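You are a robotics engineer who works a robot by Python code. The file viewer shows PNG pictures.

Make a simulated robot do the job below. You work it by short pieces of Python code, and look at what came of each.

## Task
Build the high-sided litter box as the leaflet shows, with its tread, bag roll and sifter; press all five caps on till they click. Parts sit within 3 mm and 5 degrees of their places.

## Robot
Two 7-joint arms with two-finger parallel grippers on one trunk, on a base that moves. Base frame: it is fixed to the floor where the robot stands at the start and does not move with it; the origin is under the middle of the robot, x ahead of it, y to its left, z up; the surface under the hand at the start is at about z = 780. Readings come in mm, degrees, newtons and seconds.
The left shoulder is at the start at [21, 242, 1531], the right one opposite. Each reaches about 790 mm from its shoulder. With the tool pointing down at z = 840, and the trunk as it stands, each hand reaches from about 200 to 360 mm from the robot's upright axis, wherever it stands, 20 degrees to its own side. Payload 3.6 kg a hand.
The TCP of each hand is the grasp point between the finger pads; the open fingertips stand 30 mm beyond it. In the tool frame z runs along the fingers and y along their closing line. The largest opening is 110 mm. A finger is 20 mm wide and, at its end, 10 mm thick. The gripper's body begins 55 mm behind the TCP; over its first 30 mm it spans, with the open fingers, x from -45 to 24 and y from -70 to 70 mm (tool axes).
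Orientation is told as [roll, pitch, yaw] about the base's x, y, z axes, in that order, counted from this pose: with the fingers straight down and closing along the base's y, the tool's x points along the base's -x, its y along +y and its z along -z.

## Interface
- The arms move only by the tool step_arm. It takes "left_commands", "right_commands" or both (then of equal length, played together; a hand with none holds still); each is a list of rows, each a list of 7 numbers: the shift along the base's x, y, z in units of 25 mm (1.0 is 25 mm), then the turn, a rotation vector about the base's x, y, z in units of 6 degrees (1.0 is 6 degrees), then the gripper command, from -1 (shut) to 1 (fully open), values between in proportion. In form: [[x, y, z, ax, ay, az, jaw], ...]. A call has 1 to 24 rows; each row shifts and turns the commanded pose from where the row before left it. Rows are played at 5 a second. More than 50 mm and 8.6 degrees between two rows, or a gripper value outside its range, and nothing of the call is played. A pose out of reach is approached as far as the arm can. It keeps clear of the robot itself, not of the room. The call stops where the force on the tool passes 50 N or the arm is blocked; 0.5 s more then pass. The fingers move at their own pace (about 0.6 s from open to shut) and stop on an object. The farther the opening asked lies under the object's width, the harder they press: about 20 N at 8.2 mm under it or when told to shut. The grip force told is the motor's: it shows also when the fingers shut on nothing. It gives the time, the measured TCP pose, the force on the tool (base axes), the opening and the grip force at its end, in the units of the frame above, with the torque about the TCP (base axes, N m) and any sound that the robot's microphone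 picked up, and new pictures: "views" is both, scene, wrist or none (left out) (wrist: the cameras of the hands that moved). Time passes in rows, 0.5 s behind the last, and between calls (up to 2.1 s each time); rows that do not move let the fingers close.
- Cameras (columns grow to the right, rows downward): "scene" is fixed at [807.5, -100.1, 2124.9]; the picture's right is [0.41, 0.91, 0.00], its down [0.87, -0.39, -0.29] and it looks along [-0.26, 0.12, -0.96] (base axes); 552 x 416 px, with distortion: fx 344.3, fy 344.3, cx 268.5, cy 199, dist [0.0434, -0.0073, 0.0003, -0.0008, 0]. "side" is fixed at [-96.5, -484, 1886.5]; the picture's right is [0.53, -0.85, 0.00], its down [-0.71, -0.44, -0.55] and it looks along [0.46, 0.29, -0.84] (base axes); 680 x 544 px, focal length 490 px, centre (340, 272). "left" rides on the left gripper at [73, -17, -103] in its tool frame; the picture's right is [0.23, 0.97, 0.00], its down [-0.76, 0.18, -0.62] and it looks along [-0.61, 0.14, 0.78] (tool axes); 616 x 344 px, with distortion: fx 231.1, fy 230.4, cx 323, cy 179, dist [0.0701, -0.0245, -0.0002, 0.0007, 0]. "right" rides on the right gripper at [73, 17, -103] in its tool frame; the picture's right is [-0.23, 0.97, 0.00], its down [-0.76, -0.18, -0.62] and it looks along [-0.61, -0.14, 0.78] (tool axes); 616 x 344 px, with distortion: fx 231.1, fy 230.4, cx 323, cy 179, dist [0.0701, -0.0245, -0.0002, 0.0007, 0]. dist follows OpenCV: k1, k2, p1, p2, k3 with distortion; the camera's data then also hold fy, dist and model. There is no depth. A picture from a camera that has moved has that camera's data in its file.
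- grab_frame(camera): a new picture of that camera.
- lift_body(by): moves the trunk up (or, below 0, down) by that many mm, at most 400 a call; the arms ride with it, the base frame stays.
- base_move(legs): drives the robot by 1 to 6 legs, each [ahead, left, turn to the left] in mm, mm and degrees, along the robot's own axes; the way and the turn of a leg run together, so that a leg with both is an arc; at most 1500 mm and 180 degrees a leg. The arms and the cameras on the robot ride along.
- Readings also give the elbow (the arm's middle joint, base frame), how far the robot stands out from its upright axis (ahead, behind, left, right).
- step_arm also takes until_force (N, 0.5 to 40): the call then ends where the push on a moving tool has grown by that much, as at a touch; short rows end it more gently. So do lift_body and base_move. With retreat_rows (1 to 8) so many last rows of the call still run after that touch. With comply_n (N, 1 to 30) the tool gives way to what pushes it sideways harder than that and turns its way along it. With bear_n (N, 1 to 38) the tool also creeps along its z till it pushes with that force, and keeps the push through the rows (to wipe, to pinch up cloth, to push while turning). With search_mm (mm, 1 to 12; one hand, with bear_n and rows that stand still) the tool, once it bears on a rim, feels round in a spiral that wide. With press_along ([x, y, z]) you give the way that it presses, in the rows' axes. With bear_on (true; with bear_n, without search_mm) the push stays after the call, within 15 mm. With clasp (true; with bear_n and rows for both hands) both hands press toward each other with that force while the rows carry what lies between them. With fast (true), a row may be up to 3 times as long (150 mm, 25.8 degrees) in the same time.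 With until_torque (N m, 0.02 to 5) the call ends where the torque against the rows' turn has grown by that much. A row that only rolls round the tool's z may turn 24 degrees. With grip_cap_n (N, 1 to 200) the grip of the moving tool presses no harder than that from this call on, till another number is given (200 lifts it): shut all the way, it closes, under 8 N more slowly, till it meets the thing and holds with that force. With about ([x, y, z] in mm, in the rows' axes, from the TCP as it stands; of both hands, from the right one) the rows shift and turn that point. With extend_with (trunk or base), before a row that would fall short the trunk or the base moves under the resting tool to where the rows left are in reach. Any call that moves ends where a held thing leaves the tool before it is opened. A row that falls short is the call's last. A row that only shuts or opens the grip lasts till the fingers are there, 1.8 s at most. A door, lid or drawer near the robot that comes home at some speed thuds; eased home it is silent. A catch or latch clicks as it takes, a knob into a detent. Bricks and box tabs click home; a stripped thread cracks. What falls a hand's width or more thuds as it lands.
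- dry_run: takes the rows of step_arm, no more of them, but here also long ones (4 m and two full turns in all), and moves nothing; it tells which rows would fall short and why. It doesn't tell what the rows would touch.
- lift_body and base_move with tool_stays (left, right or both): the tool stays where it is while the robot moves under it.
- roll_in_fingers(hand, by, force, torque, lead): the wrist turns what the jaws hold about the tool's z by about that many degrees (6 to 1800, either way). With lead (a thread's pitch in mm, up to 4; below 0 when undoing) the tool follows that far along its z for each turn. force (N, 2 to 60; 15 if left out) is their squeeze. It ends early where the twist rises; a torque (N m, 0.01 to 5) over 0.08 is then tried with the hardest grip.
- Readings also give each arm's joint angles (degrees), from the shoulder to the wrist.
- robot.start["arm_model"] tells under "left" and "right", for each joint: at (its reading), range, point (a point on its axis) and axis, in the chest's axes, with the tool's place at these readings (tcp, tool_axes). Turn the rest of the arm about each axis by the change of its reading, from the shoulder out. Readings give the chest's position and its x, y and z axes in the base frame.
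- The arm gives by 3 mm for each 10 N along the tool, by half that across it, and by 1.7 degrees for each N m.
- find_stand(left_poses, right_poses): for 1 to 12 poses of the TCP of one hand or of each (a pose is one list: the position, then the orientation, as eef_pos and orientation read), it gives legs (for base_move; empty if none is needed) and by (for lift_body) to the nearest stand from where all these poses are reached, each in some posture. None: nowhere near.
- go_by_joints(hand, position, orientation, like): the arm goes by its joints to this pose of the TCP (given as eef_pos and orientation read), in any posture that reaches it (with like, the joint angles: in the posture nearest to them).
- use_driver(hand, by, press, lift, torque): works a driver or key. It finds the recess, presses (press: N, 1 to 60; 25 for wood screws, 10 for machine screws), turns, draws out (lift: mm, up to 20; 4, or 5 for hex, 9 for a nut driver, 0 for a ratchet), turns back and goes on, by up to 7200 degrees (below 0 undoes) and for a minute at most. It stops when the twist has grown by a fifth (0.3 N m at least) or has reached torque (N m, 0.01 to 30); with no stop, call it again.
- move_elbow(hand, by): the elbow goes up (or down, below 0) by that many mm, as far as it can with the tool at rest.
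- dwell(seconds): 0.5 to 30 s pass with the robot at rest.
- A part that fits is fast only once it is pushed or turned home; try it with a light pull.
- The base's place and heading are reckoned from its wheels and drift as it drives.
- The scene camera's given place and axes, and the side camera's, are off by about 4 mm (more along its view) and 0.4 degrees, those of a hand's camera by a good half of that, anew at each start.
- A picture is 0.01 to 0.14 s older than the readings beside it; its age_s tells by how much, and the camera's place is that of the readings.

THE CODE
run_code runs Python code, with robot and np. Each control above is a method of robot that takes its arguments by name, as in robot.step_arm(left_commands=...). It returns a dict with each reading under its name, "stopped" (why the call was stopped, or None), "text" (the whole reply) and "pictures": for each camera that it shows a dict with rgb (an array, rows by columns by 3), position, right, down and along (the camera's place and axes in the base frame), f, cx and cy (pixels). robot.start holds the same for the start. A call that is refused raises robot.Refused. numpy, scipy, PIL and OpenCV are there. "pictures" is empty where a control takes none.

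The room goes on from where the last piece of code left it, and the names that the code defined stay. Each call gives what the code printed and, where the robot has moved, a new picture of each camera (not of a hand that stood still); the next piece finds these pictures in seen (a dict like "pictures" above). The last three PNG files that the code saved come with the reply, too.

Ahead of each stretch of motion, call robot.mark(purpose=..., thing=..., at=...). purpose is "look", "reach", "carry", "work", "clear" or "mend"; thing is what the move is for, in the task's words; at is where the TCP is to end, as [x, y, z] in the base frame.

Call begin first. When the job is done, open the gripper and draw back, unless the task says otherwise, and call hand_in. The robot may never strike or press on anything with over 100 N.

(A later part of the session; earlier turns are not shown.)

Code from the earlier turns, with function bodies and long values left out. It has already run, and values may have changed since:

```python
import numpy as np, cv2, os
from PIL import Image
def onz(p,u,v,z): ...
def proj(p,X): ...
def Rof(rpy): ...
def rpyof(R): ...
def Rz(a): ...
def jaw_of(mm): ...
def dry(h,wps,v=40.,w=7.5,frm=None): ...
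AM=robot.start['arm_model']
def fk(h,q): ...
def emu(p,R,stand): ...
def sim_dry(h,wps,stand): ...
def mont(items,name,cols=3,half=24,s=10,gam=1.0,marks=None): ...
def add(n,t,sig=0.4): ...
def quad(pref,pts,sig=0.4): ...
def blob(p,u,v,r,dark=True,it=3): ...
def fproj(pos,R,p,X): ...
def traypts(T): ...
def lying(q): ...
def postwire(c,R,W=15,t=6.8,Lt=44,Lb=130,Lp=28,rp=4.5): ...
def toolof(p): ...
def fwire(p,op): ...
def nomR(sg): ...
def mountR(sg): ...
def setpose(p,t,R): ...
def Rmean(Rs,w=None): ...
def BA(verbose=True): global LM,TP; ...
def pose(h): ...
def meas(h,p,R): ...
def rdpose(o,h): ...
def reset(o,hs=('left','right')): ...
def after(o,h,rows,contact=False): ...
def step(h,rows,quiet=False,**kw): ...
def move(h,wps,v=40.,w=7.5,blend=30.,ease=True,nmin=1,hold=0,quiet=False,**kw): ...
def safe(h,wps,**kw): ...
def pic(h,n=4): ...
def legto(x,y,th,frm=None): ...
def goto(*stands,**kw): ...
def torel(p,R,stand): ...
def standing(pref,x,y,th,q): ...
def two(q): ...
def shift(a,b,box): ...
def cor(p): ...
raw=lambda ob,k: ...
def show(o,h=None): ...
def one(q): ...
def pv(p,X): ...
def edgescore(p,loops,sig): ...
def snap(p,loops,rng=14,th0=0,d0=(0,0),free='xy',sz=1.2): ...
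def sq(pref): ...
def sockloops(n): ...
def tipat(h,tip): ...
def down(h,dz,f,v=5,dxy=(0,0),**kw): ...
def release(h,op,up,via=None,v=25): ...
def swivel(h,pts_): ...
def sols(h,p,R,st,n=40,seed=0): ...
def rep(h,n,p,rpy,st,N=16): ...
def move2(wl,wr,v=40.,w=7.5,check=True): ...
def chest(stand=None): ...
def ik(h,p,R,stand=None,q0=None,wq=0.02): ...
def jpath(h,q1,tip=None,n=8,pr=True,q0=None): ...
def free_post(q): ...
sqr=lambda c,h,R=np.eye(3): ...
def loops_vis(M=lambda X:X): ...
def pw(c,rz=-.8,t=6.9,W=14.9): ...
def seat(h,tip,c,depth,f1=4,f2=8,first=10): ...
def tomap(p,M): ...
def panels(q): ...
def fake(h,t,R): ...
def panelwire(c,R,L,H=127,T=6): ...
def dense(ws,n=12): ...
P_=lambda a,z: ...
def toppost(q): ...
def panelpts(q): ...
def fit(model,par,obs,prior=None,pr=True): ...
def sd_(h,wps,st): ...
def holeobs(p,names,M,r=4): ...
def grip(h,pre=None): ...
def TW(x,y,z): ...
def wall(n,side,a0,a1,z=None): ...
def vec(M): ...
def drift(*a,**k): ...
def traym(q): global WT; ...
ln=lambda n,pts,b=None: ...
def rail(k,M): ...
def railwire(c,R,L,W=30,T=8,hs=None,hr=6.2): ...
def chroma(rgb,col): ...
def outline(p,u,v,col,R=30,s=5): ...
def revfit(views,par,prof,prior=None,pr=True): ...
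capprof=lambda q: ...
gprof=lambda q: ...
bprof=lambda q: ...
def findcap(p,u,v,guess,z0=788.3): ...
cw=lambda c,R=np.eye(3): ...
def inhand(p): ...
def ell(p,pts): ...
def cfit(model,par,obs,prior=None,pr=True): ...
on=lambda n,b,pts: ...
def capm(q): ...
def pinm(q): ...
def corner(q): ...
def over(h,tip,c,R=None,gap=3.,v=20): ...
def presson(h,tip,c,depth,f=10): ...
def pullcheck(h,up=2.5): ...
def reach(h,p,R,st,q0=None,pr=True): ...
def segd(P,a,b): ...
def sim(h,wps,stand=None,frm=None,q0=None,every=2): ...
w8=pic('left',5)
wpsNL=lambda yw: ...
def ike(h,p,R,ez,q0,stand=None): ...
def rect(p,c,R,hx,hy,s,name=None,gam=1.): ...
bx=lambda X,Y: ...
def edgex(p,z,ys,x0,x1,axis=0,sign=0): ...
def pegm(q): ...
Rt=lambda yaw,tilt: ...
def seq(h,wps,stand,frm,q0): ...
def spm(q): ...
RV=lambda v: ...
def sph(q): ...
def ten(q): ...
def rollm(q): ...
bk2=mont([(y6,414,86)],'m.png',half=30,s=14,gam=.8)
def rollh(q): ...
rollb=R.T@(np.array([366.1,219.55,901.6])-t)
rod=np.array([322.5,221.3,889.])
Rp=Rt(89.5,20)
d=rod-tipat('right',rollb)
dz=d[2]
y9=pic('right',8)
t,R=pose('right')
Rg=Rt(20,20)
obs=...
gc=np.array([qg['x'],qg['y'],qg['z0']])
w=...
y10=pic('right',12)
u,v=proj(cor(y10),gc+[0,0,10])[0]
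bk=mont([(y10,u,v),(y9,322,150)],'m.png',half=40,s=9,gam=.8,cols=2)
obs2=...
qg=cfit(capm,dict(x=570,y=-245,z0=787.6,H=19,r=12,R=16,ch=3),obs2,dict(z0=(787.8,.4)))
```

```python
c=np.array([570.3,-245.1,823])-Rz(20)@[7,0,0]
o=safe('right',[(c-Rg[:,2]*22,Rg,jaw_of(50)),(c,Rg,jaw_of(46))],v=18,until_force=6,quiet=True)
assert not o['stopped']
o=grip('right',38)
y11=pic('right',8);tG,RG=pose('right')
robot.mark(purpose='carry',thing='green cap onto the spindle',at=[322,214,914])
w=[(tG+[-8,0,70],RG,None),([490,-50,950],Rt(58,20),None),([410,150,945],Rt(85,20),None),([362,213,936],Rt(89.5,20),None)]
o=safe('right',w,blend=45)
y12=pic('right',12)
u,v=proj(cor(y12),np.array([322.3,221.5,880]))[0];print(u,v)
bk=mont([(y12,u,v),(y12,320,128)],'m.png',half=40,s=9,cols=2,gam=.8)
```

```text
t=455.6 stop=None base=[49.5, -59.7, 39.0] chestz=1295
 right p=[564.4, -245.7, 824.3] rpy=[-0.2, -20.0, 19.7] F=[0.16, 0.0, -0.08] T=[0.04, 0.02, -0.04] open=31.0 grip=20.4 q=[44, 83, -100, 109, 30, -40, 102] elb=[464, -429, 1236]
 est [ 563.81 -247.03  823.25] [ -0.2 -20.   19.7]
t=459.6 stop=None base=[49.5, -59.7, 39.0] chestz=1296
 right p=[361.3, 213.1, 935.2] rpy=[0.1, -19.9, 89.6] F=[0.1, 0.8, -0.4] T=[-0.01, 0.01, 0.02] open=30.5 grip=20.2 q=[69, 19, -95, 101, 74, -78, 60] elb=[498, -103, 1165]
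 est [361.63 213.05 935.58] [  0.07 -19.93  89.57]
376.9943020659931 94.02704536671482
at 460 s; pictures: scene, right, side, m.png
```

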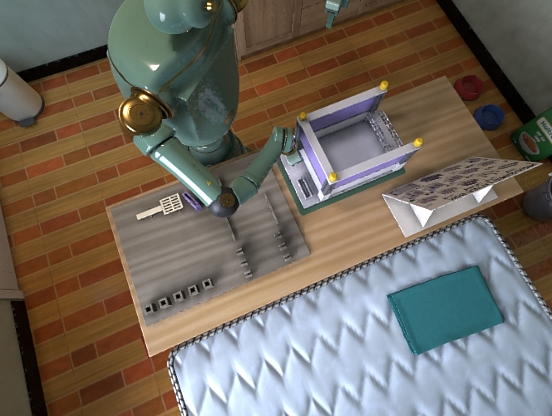

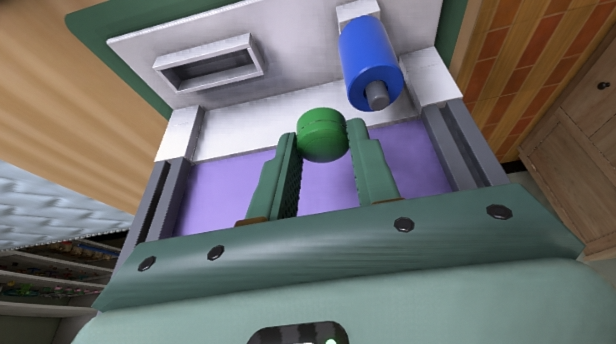

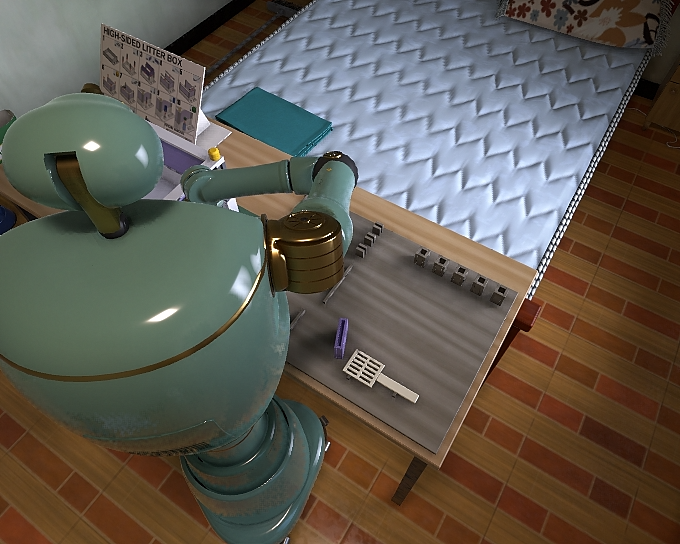

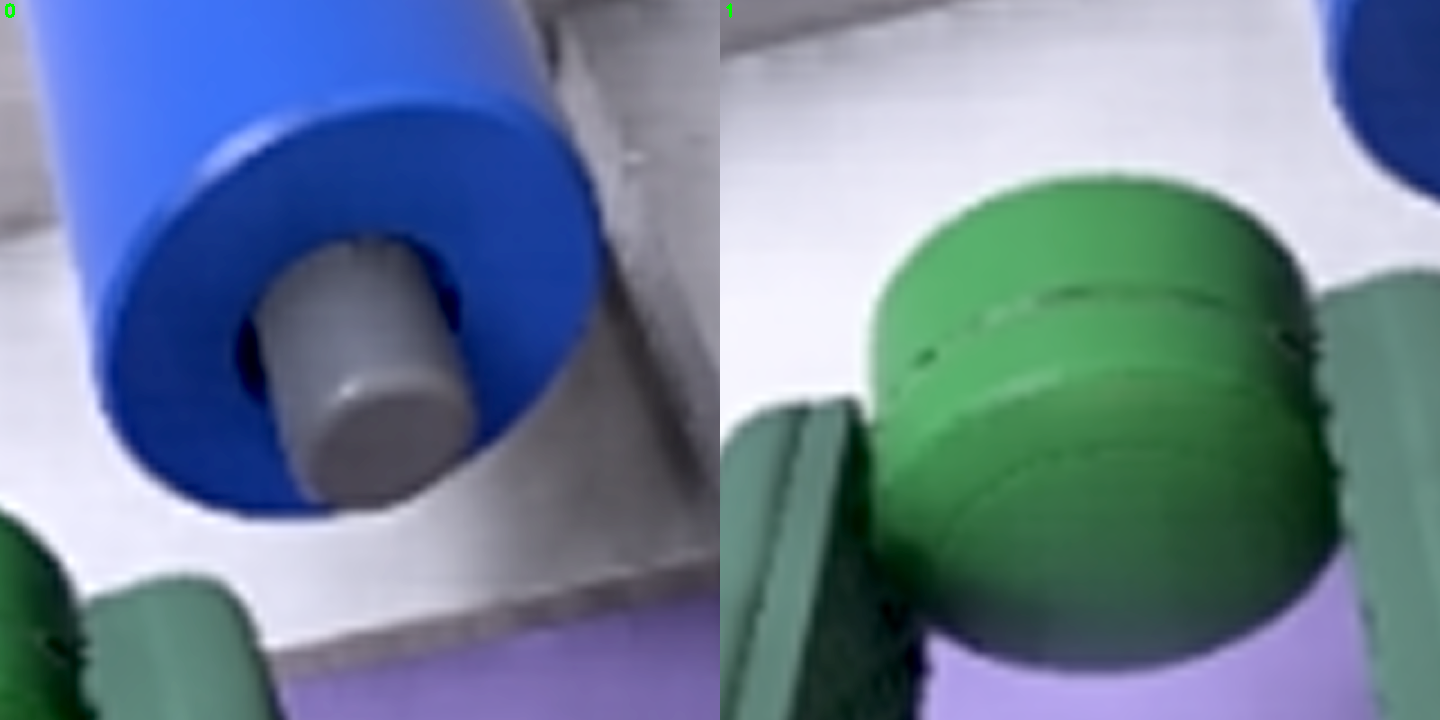

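```python
t,R=pose('right')
def rodm(q):
    c=np.array([q['x'],q['y'],q['z']]);return dict(sh=(c-[0,0,1.2],q['r']),roll=(np.array([q['rx'],q['ry'],q['rz']]),q['R']))
obs=on('sh',bk,[(293,470),(315,500),(360,513),(420,497),(465,455),(477,415),(400,367),(345,385)])+on('roll',bk,[(101,370),(150,240),(260,135),(400,97),(520,115),(590,200),(600,270),(560,370),(500,440),(280,520),(180,500),(120,440)])
qs=cfit(rodm,dict(x=322.5,y=221.3,z=889,r=6.2,rx=322.5,ry=221.3,rz=874,R=18.8),obs,dict(z=(889,.4),ry=(221.3,1.),R=(18.8,.15)))
Rs=R@RG.T;c0=t+Rs@(np.array([570.3,-245.1,788.3])-tG);print('pred',c0,Rs[:,2])
def gh(q):
    Rq=Rs@RV([q['a'],q['b'],0]);c=np.array([q['x'],q['y'],q['z0']]);z=Rq[:,2]
    return dict(top=(c+z*q['H'],12.05,Rq),ring=(c+z*(q['H']-q['ch']),q['R'],Rq),bot=(c,q['R'],Rq))
obG=on('bot',bk,[(872,350),(905,265),(990,203),(1105,173),(1220,197),(1300,280)])+on('ring',bk,[(930,435),(1020,385),(1130,368),(1250,395),(1335,550),(1260,630),(1110,673),(970,648)])+on('top',bk,[(945,540),(1010,480),(1110,450),(1220,462)])
qh_=cfit(gh,dict(x=c0[0],y=c0[1],z0=c0[2],H=19.8,R=15.85,ch=2.6,a=0,b=0),obG,dict(z0=(c0[2],.8),H=(19.8,.3),R=(15.85,.1),ch=(2.6,.3),a=(0,.5),b=(0,.5)))
```

```text
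{'x': '322.37±0.16', 'y': '222.02±0.40', 'z': '889.00±0.40', 'r': '6.46±0.11', 'rx': '322.48±0.40', 'ry': '223.66±1.95', 'rz': '873.45±2.33', 'R': '18.58±0.32'} res [0.1, -0.1, -0.0, 0.0, -0.0, 0.1, -0.1, -0.0, -0.0, -0.6, 0.1, -0.3, 0.3, -0.2, 0.1, -0.2, 0.0, -0.3, 0.2, -0.0]
pred [362.18 219.58 900.13] [0. 0. 1.]
{'x': '361.39±0.23', 'y': '220.12±0.88', 'z0': '899.13±0.91', 'H': '19.84±0.25', 'R': '15.80±0.11', 'ch': '3.00±0.24', 'a': '-0.19±0.41', 'b': '0.16±0.40'} res [0.0, -0.1, -0.2, 0.4, 0.3, -0.6, 0.1, 0.2, 0.1, -0.5, -0.2, 0.0, 0.0, -0.3, -0.2, -0.4, -0.1, 0.1]
at 460 s; pictures: none, as the robot has not moved
```

```python
gin=R.T@(np.array([361.45,220.0,899.3])-t);rod=np.array([322.4,221.9,889.])
o=over('right',gin,rod,Rt(89.5,20),gap=3.)
robot.mark(purpose='work',thing='green cap onto the spindle',at=[322,215,914])
o=presson('right',gin,rod,11)
if o.get('heard')=='snap':
    o=pullcheck('right');print(tipat('right',gin))
y13=pic('right',8)
bk=mont([(y12,320,128),(y13,320,128)],'m.png',half=50,s=7,cols=2,gam=.8)
```

```text
off [ 0.32  0.19 -3.16]
t=462.6 stop=stopped in row 6 (right hand): the force on the tool changed by as much as was asked; the commanded pose now l base=[49.5, -59.7, 39.0] chestz=1296
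 right p=[322.1, 214.8, 915.7] rpy=[-0.1, -19.9, 89.7] F=[0.3, -0.5, 0.3] T=[-0.06, 0.01, 0.02] open=30.5 grip=19.7 q=[66, 14, -97, 100, 70, -80, 66] elb=[479, -86, 1144]
 extra {'heard': 'snap'}
 est [322.1  214.8  915.67] [ -0.1 -19.9  89.7]
tip [322.2  221.57 879.71] heard snap
pull [-0.19, -1.3, -0.96] [322.1, 215.4, 916.2] None None
t=464.6 stop=stopped in row 2 (right hand): the force on the tool changed by as much as was asked; the commanded pose now l base=[49.5, -59.7, 39.0] chestz=1296
 right p=[321.3, 215.8, 913.9] rpy=[-0.1, -20.0, 89.6] F=[0.0, 0.4, 1.3] T=[-0.02, 0.02, 0.02] open=30.5 grip=19.9 q=[66, 14, -97, 100, 70, -80, 66] elb=[481, -85, 1146]
 est [321.3  215.8  913.89] [ -0.1 -20.   89.6]
[321.41 222.63 877.95]
at 465 s; pictures: scene, right, side, m.png
```

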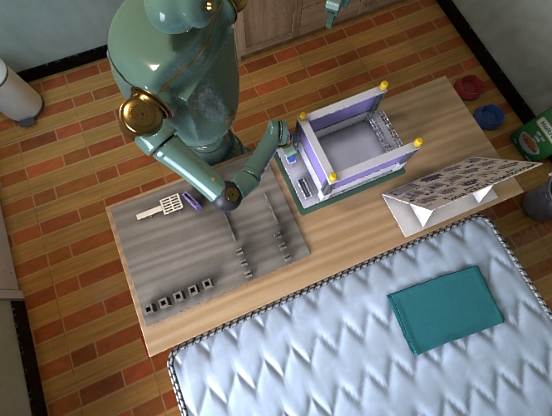

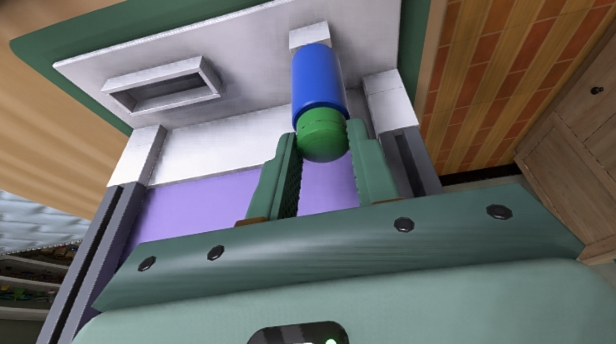

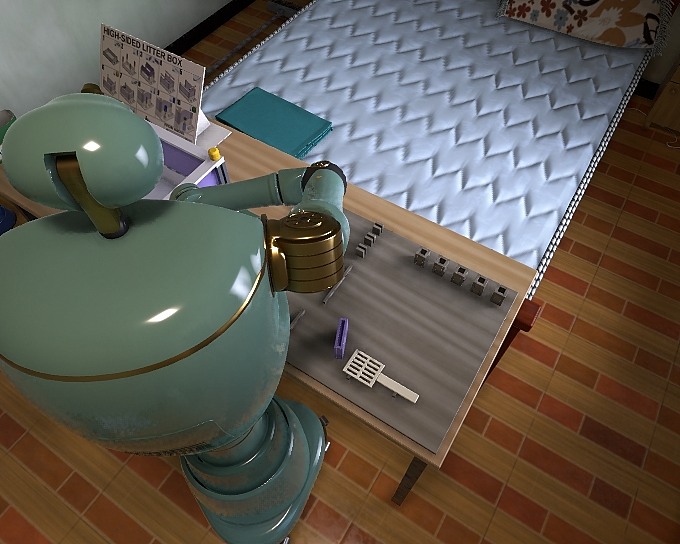

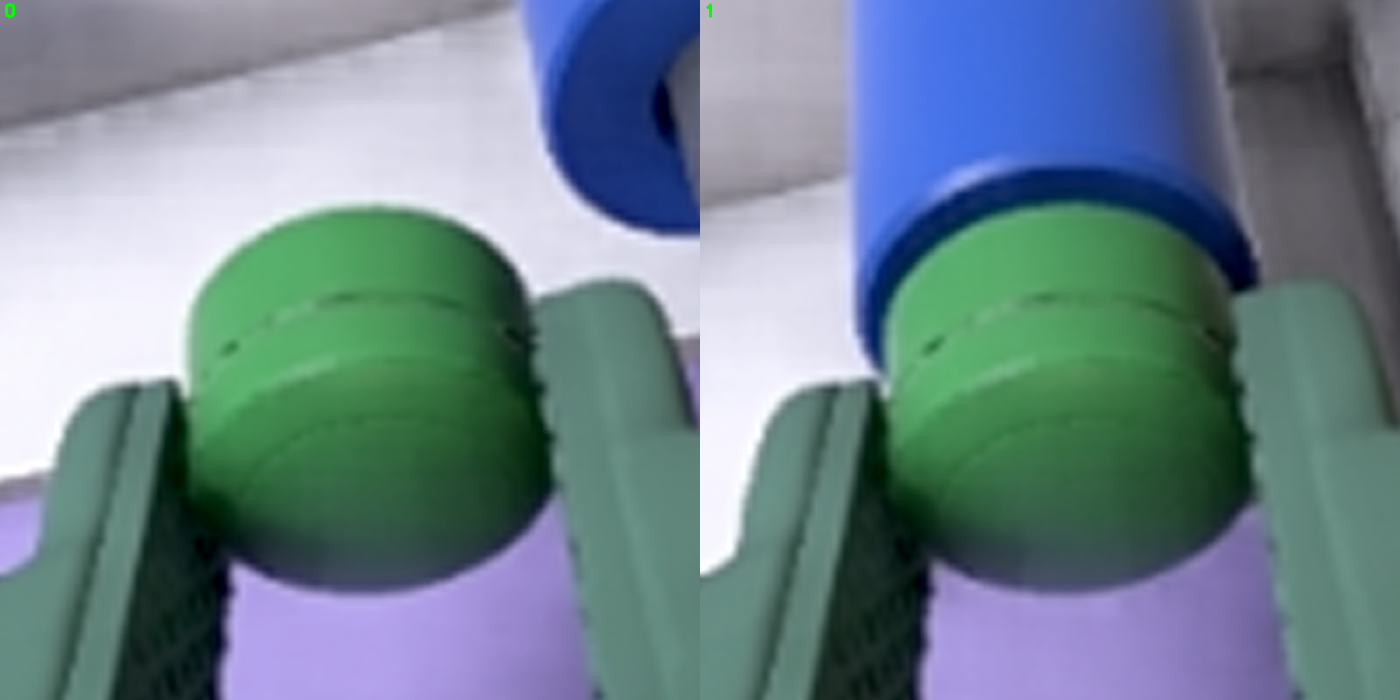

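```python
robot.mark(purpose='clear',thing='green cap on the spindle',at=[322,195,965])
release('right',54,0)
t,R=pose('right')
robot.mark(purpose='reach',thing='holster',at=[337,-214,845])
Rg=Rt(112,20);hc=np.array([337,-214,845.])
w=[(t-R[:,2]*50,R,None),([410,20,950],Rt(100,20),jaw_of(85)),([385,-200,925],Rt(110,20),jaw_of(102)),(hc-Rg[:,2]*62,Rg,None)]
sim('right',w,every=3)
o=safe('right',w,blend=35)
y14=pic('right',12)
Image.fromarray(cv2.resize(y14['rgb'][:220,150:510],None,fx=4,fy=4,interpolation=cv2.INTER_CUBIC)).save('a.png')
```

```text
[323, 207, 935] e0 [68, 16, -96, 105, 72, -82, 68] elb [488, -91, 1156] clear up 384 fore 164
[362, 118, 956] e0 [69, 35, -96, 122, 73, -80, 61] elb [527, -183, 1179] clear up 477 fore 256
[407, 13, 949] e0 [67, 58, -98, 132, 70, -69, 39] elb [525, -309, 1206] clear up 561 fore 347
[396, -102, 936] e0 [60, 81, -104, 141, 60, -55, 19] elb [478, -415, 1245] clear up 561 fore 451
[372, -210, 918] e0 [51, 99, -111, 141, 50, -35, -5] elb [419, -475, 1300] clear up 561 fore 552
[345, -234, 903] e0 [50, 99, -119, 140, 35, -30, 0] elb [415, -478, 1300] clear up 561 fore 573
t=469.1 stop=None base=[49.5, -59.7, 39.0] chestz=1294
 right p=[343.2, -232.2, 901.6] rpy=[0.0, -20.3, 112.1] F=[-0.5, 0.6, 0.8] T=[0.02, 0.01, -0.01] open=101.9 grip=0.1 q=[49, 99, -119, 140, 35, -30, 0] elb=[416, -479, 1300]
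 est [ 343.81 -232.71  902.18] [  0.   -20.23 112.08]
at 469 s; pictures: scene, right, side, a.png
```

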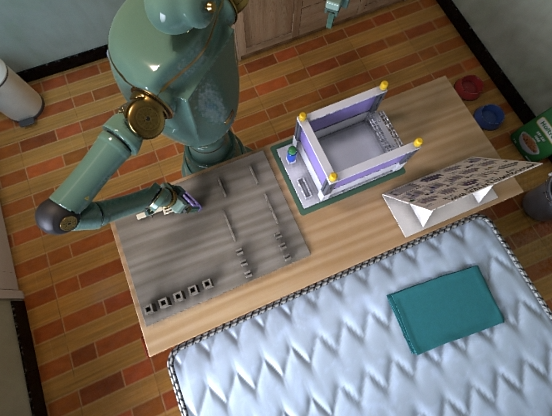

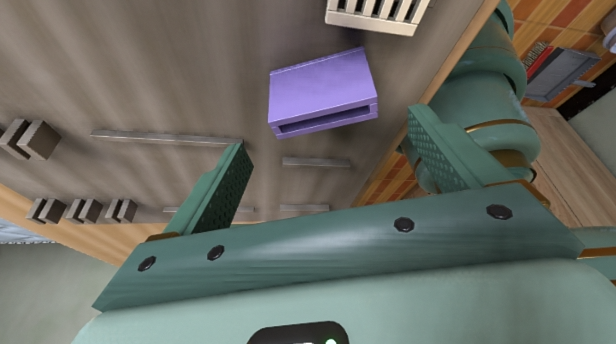

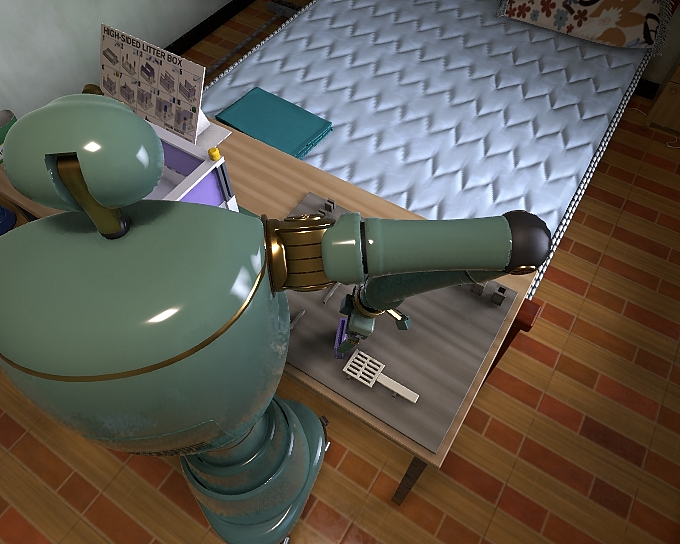

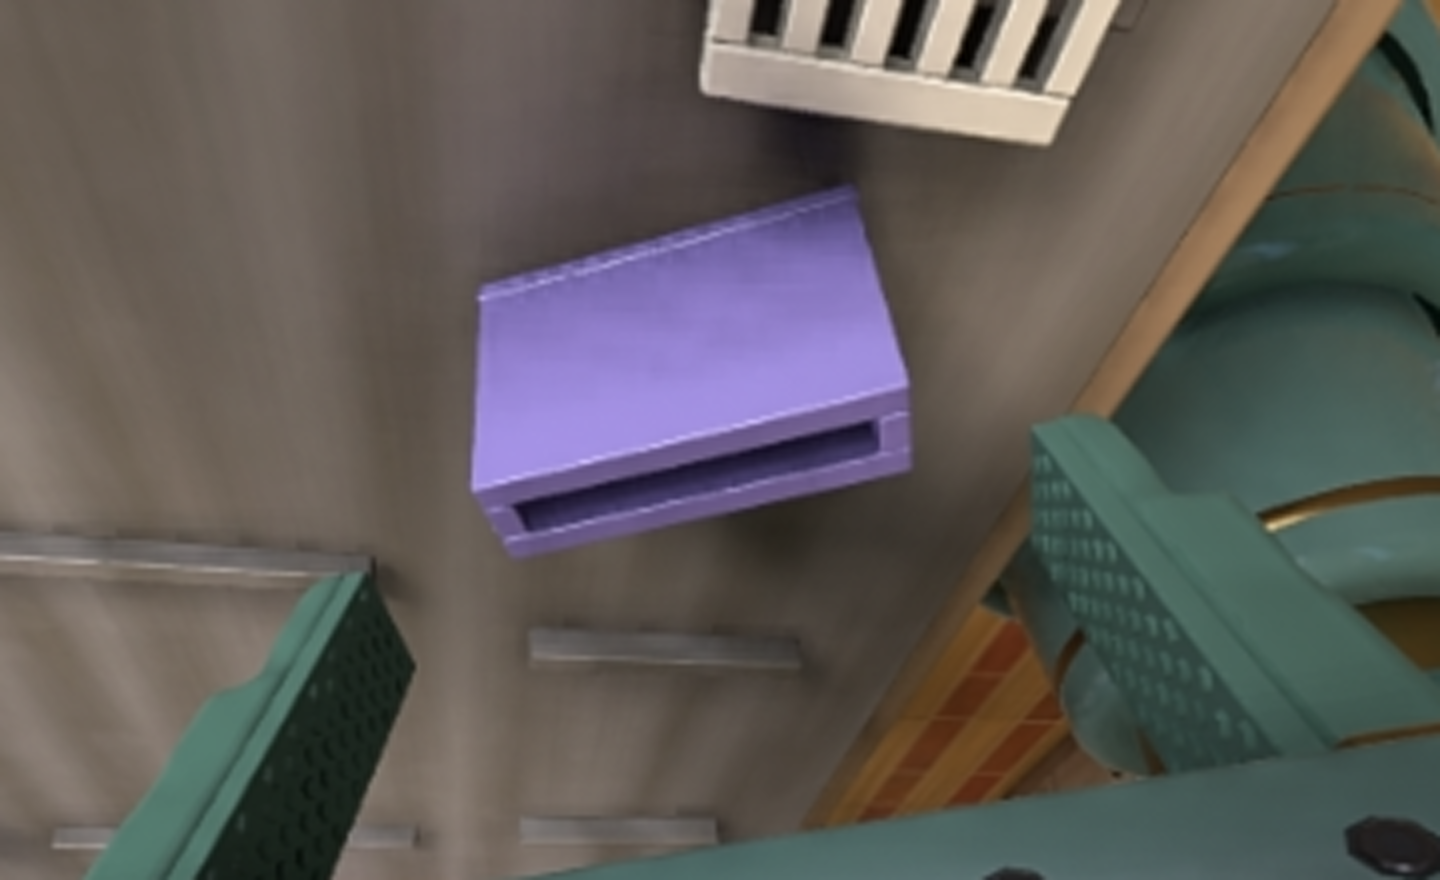

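```python
def holpts(c,Rq,q):
    P=lambda a,b,z:c+Rq@[a,b,z];L,W,H,l,w=[q[k] for k in 'LWHlw']
    return dict(nl=P(L/2,-W/2,H),nr=P(-L/2,-W/2,H),fr=P(-L/2,W/2,H),fl=P(L/2,W/2,H),inl=P(l/2,-w/2,H),inr=P(-l/2,-w/2,H),ifr=P(-l/2,w/2,H),ifl=P(l/2,w/2,H),bl=P(L/2,-W/2,0),br=P(-L/2,-W/2,0))
holm=lambda q:holpts(np.array([q['x'],q['y'],q['z0']]),Rz(q['th']),q)
bx=lambda X,Y:(y14,150+(X+.5)/4-.5,(Y+.5)/4-.5)
obH=[(n,bx(*xy)) for n,xy in dict(nl=(472,491),nr=(908,383),fr=(912,469),fl=(511,558),inl=(512,504),inr=(877,419),ifr=(880,453),ifl=(527,534),bl=(481,286),br=(854,183)).items()]
qH=fit(holm,dict(x=337,y=-214,z0=788,th=22,L=78,W=20,H=62,l=68,w=9),obH,dict(z0=(788,.6)))
for xy in [(700,93),(1050,146)]:
    A=bx(*xy);print(onz(cor(y14),A[1],A[2],802))
```

```text
{'x': '337.00±0.18', 'y': '-214.03±0.52', 'z0': '788.00±0.60', 'th': '22.83±0.20', 'L': '78.53±0.46', 'W': '19.25±0.52', 'H': '59.15±0.46', 'l': '67.38±0.43', 'w': '8.03±0.40'} res [0.6, 0.5, 0.2, 0.3, 0.2, 0.1, 0.0, 0.3, 0.1, 0.5]
[ 339.52 -256.17  802.  ]
[ 275.65 -255.49  802.  ]
at 469 s; pictures: none, as the robot has not moved
```

```python
Rg=Rt(112.8,20);c=np.array([337.0,-214.0,843.])-Rz(112.8)@[3,0,0]
o=safe('right',[(c-Rg[:,2]*25,Rg,jaw_of(96)),(c,Rg,jaw_of(92))],v=20,until_force=5,quiet=True)
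assert not o['stopped']
o=grip('right',85)
y15=pic('right',8);tG,RG=pose('right')
hb=RG.T@(np.array([337.0,-214.0,788])-tG);Rrel=RG.T@Rz(22.83)
HSc=np.array([457.4,220.0,802.1]);Rp=Rz(-0.65)@Rrel.T;g=HSc+[0,0,6]-Rp@hb;print(g,rpyof(Rp))
robot.mark(purpose='carry',thing='holster into its slot',at=list(map(float,g-[0,0,20])))
w=[(tG+[10,0,55],RG,None),([430,0,910],Rt(100,20),None),(g+[0,-15,25],Rp,None),(g,Rp,None)]
o=safe('right',w,blend=35)
y16=pic('right',12)
Image.fromarray(cv2.resize(y16['rgb'][:220,150:510],None,fx=4,fy=4,interpolation=cv2.INTER_CUBIC)).save('a.png')
```

```text
t=473.2 stop=None base=[49.5, -59.7, 39.0] chestz=1294
 right p=[336.9, -218.5, 842.9] rpy=[0.2, -19.8, 112.4] F=[0.08, 0.1, -0.11] T=[-0.02, 0.01, 0.04] open=78.2 grip=19.7 q=[47, 84, -122, 131, 17, -31, 22] elb=[452, -442, 1241]
 est [ 337.68 -217.27  843.07] [  0.2 -19.8 112.4]
[456.95 216.85 863.42] [  0.17 -19.79  88.94]
t=476.8 stop=None base=[49.5, -59.7, 39.0] chestz=1297
 right p=[457.4, 215.9, 863.9] rpy=[-0.1, -20.0, 89.1] F=[-0.3, -1.2, -0.4] T=[0.0, -0.02, 0.01] open=78.2 grip=20.1 q=[67, 20, -98, 80, 76, -59, 35] elb=[498, -113, 1155]
 est [457.18 216.35 863.67] [ -0.03 -19.95  89.06]
at 477 s; pictures: scene, right, side, a.png
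```

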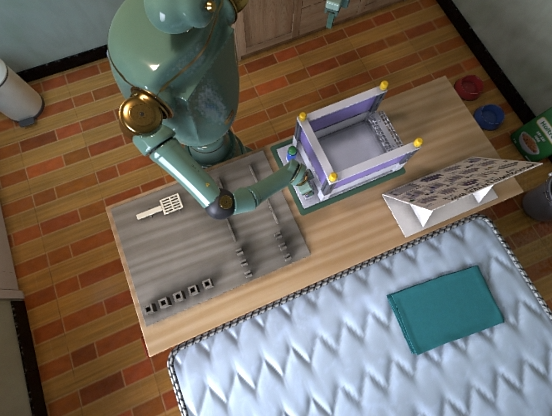

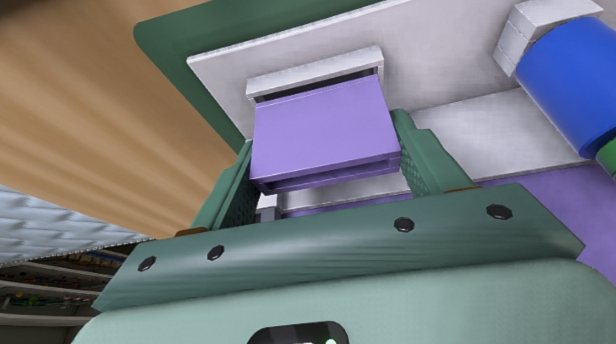

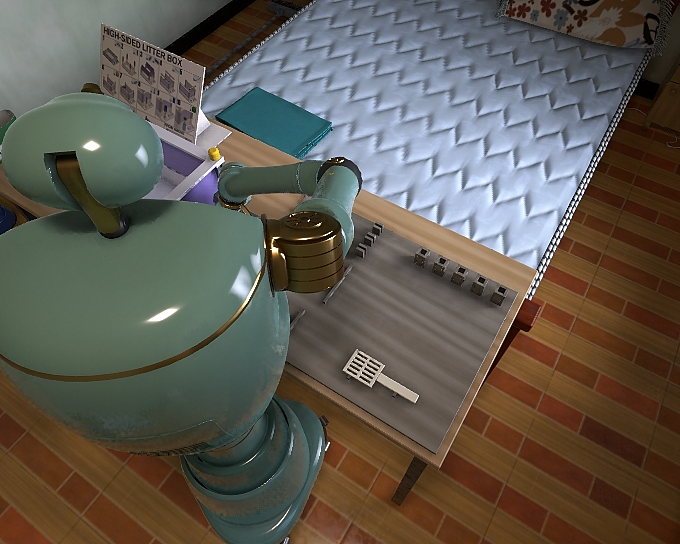

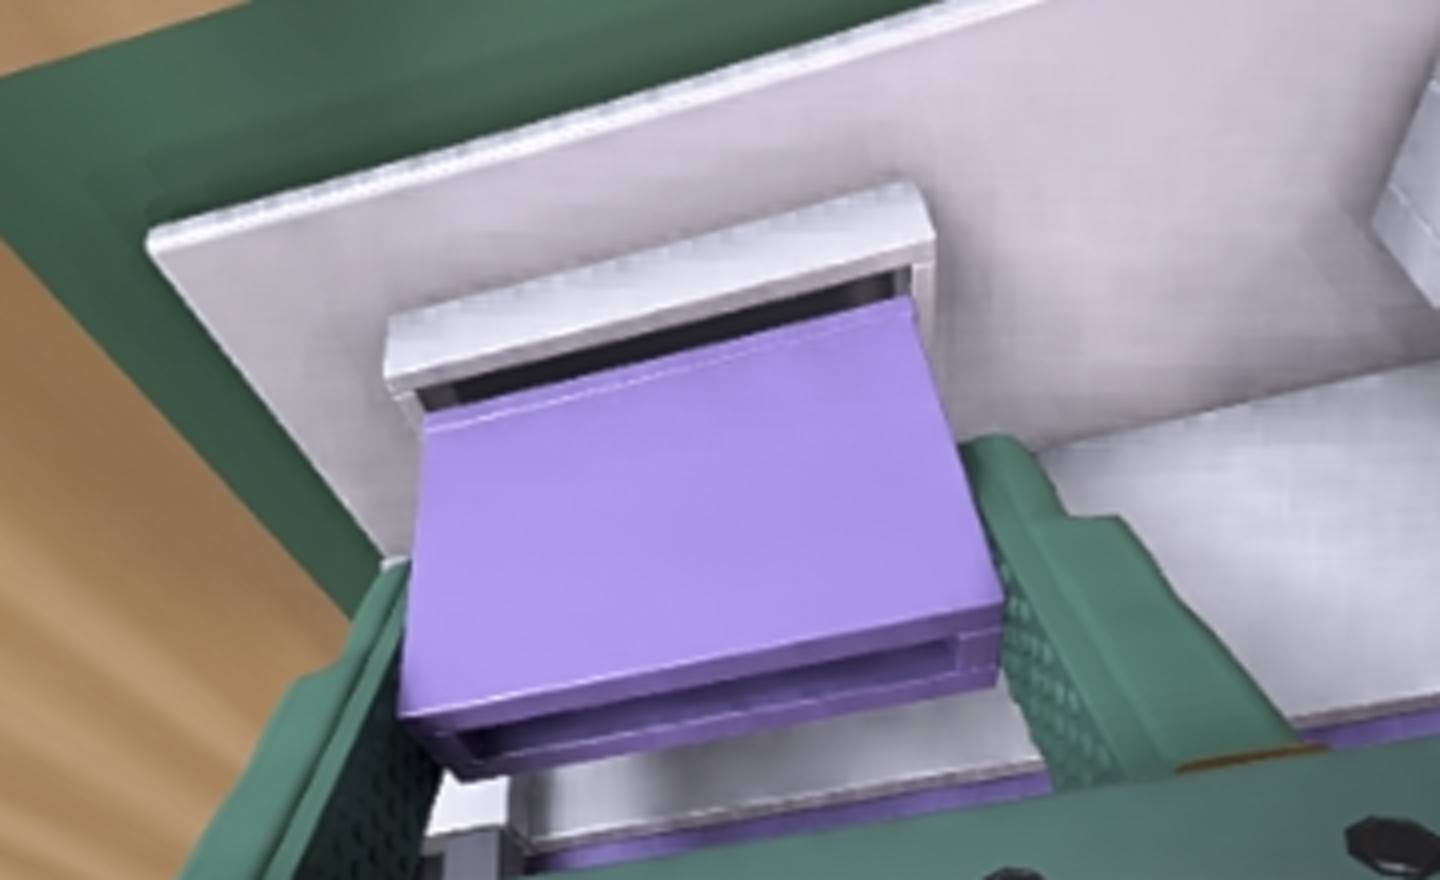

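```python
bk=mont([(y16,253,99),(y16,378,68),(y16,515,60),(y16,260,183),(y16,392,160),(y16,272,207)],'m.png',half=20,s=12,gam=.9)
```

```text
at 477 s; pictures: m.png
```

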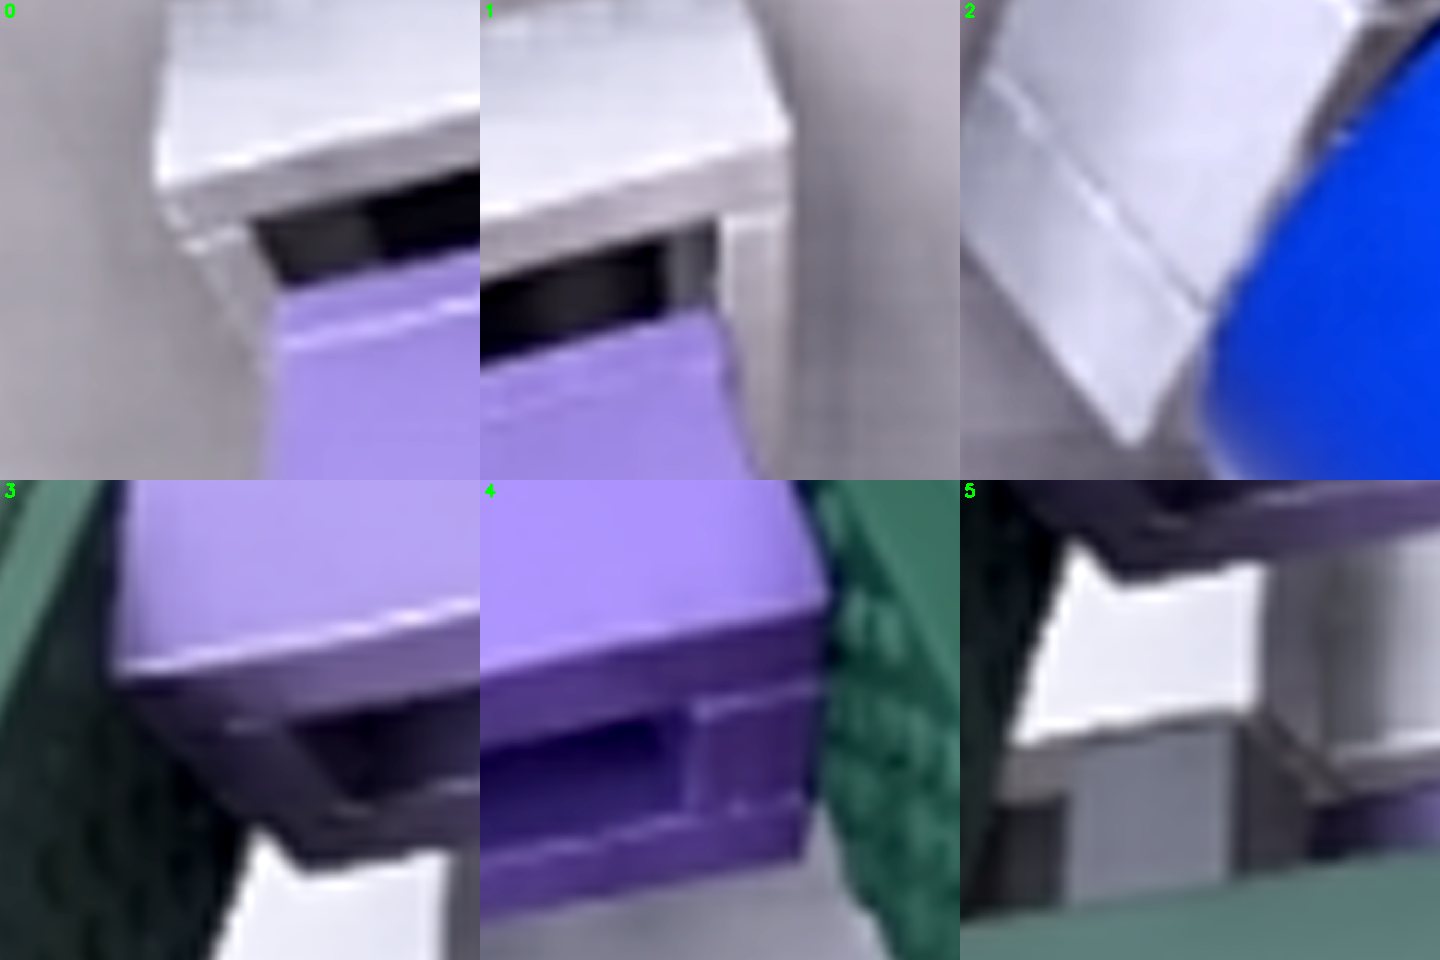

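```python
t,R=pose('right')
ob=[(n,bk(*xy)) for n,xy in {'HSo3':(155,192),'HSi3':(246,218),'HSi0':(720,216),'HSo0':(792,138),'SPo2':(1132,445),'FRo0':(1255,710),'FRo3':(1010,745)}.items()]
M5,q5=drift(ob,sz=.6);print('HSc',M5(LM['HSc']),M5(LM['HSi0']),M5(LM['HSi3']))
M6,q6=drift(ob[:4],sz=.4);print('HSc',M6(LM['HSc']))
Rs=R@Rrel;c0=t+R@hb;print('pred',c0,rpyof(Rs@Rof([0,0,0])))
obH2=[(n,bk(*xy)) for n,xy in dict(bl=(276,292),br=(714,305),nl=(112,675),nr=(828,603),fr=(802,860),fl=(305,872),inl=(282,722),inr=(692,703),ifr=(686,815),ifl=(350,805)).items()]
hh=lambda q:holpts(np.array([q['x'],q['y'],q['z0']]),RV([q['a'],q['b'],0])@Rz(q['th']),q)
qH2=fit(hh,dict(x=c0[0],y=c0[1],z0=c0[2],th=-.6,a=0,b=0,L=78.5,W=19.5,H=59.5,l=67.5,w=8.3),obH2,dict(z0=(c0[2],.7),L=(78.7,.25),W=(19.6,.4),H=(59.4,.5),a=(0,.4),b=(0,.4)))
for xy in [(276,292),(714,305)]:
    A=bk(*xy);print(onz(cor(y16),A[1],A[2],qH2['z0']))
for xy in [(246,218),(720,216)]:
    A=bk(*xy);print(onz(cor(y16),A[1],A[2],M5(LM['HSc'])[2]))
```

```text
{'dx': '-2.73±0.17', 'dy': '3.89±0.29', 'th': '0.34±0.13', 'dz': '0.06±0.25'} res [1.4, 2.5, 2.1, 1.0, 0.0, 0.3, 19.8]
HSc [457.33 220.26 801.92] [417.37 210.05 801.92] [497.08 209.24 801.92]
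{'dx': '-2.59±0.18', 'dy': '3.58±0.43', 'th': '0.18±0.43', 'dz': '0.72±0.50'} res [1.1, 2.1, 2.2, 0.7]
HSc [457.39 219.95 802.58]
pred [457.76 220.2  808.24] [ 0.19 -0.19 -0.52]
{'x': '457.20±0.19', 'y': '219.89±0.44', 'z0': '807.70±0.51', 'th': '-0.62±0.32', 'a': '-0.38±0.37', 'b': '-0.04±0.22', 'L': '78.65±0.24', 'W': '19.74±0.30', 'H': '59.09±0.41', 'l': '68.18±0.37', 'w': '8.32±0.48'} res [0.6, 0.3, 0.4, 0.3, 0.1, 0.2, 0.4, 0.4, 0.1, 0.4]
[496.8  209.56 807.7 ]
[417.58 210.48 807.7 ]
[498.62 208.8  801.92]
[416.17 209.83 801.92]
at 477 s; pictures: none, as the robot has not moved
```

```python
hb=R.T@(np.array([457.2,219.95,807.7])-t)
o=move('right',[(t+[0.2,0.35,-3],R,None),(t+[0.2,0.35,-25],R,None)],v=4,blend=0,ease=False,until_force=5)
print(tipat('right',hb))
y17=pic('right',12)
Image.fromarray(cv2.resize(y17['rgb'][:220,150:510],None,fx=4,fy=4,interpolation=cv2.INTER_CUBIC)).save('a.png')
```

```text
t=478.8 stop=stopped in row 7 (right hand): the force on the tool changed by as much as was asked; the commanded pose now l base=[49.5, -59.7, 39.0] chestz=1297
 right p=[456.7, 217.2, 843.7] rpy=[0.0, -19.9, 89.1] F=[0.3, -0.3, 1.0] T=[0.0, 0.03, 0.03] open=78.2 grip=20.2 q=[65, 19, -98, 76, 75, -56, 32] elb=[487, -106, 1144]
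 est [456.7  217.2  843.68] [ -0.  -19.9  89.1]
[456.75 220.2  787.83]
at 479 s; pictures: scene, right, side, a.png
```

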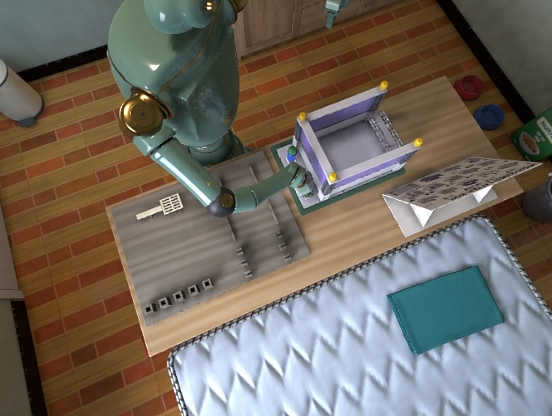

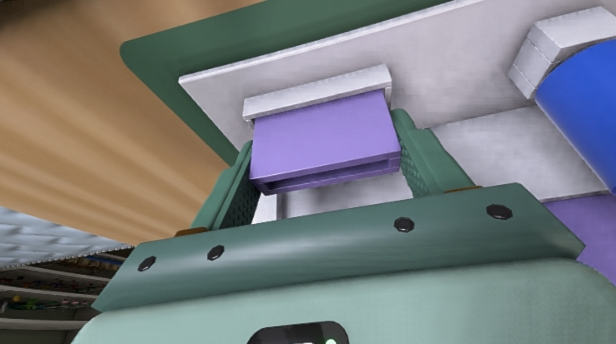

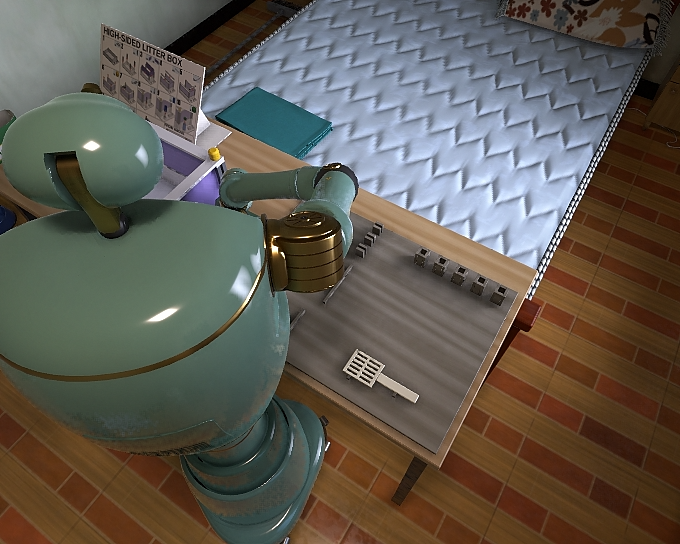

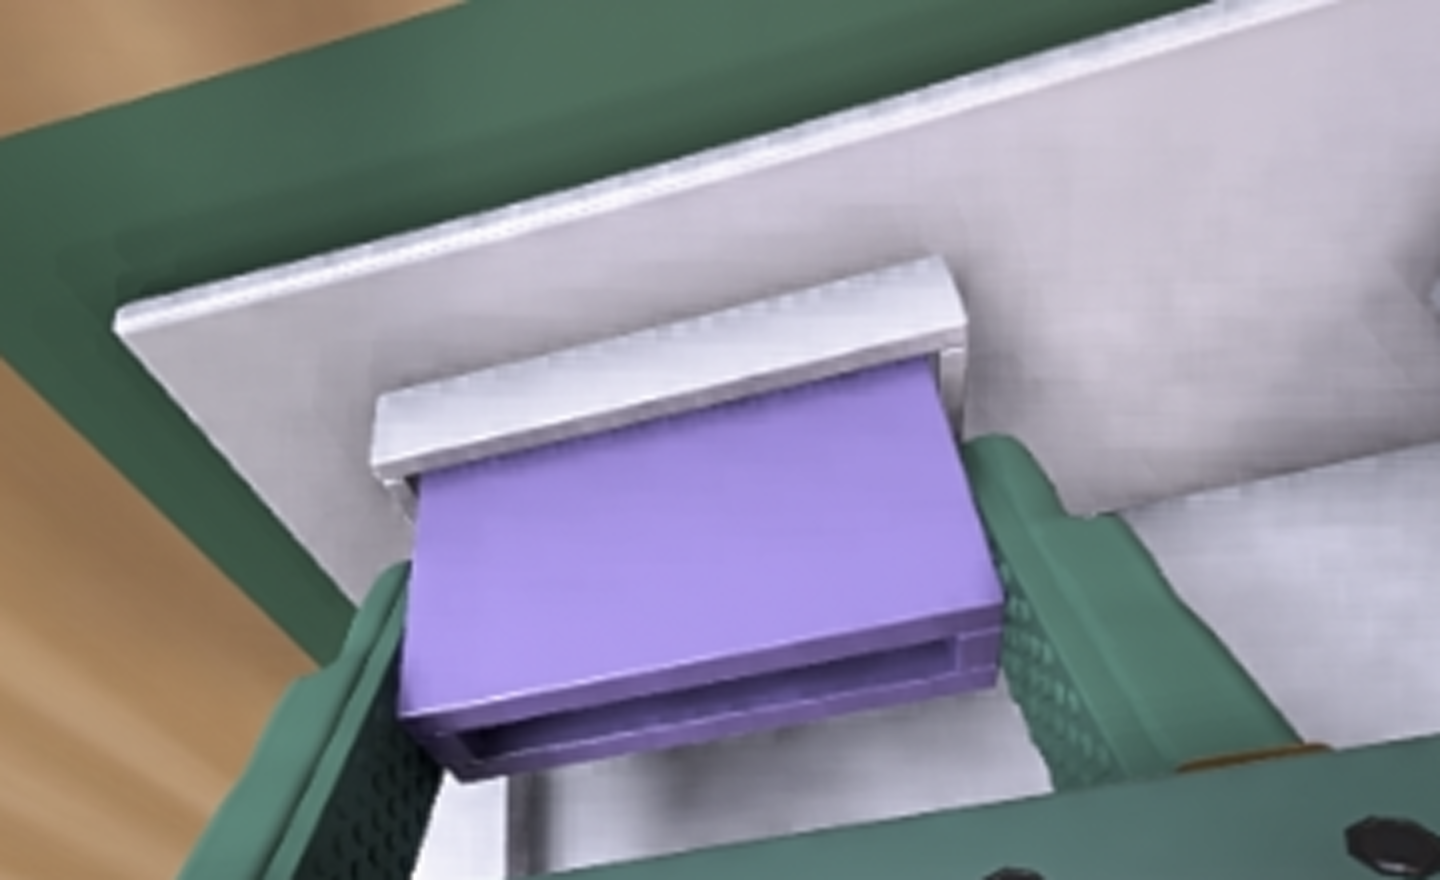

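```python
rect(w8,[307,-345,802],Rz(-90),110,50,7,'a.png',gam=.9)
Image.fromarray(cv2.resize(w8['rgb'][:130,50:330],None,fx=5,fy=5,interpolation=cv2.INTER_CUBIC)).save('b.png')
Rk=Rof([0,50,-90]);pk_=np.array([306.5,-370,817.])
qq=np.array([26,74,-144,93,51,75,121.]);QS={}
for ez in (1200,1230,1260,1290,1310):
    qq,e,pts=ike('right',pk_,Rk,ez,qq);QS[ez]=qq;print(ez,'e%.1f'%e,np.round(qq),np.round(pts[3]))
print(AM['right']['range'])
```

```text
1200 e0.0 [   5.   77. -117.   89.   40.   73.  129.] [ 418. -457. 1200.]
1230 e0.3 [-63.  71. -30.  89.  16.  55. 152.] [ 344. -505. 1226.]
1260 e2.8 [-63.  72. -31.  90.  18.  55. 151.] [ 350. -504. 1229.]
1290 e5.2 [-63.  73. -32.  91.  20.  55. 150.] [ 355. -502. 1231.]
1310 e6.7 [-63.  74. -32.  92.  21.  54. 149.] [ 358. -501. 1233.]
[[-66.0, 170.0], [-23.0, 147.0], [-147.0, 147.0], [2.0, 144.0], [-164.0, 164.0], [-164.0, 164.0], [-172.0, 172.0]]
at 479 s; pictures: a.png, b.png
```

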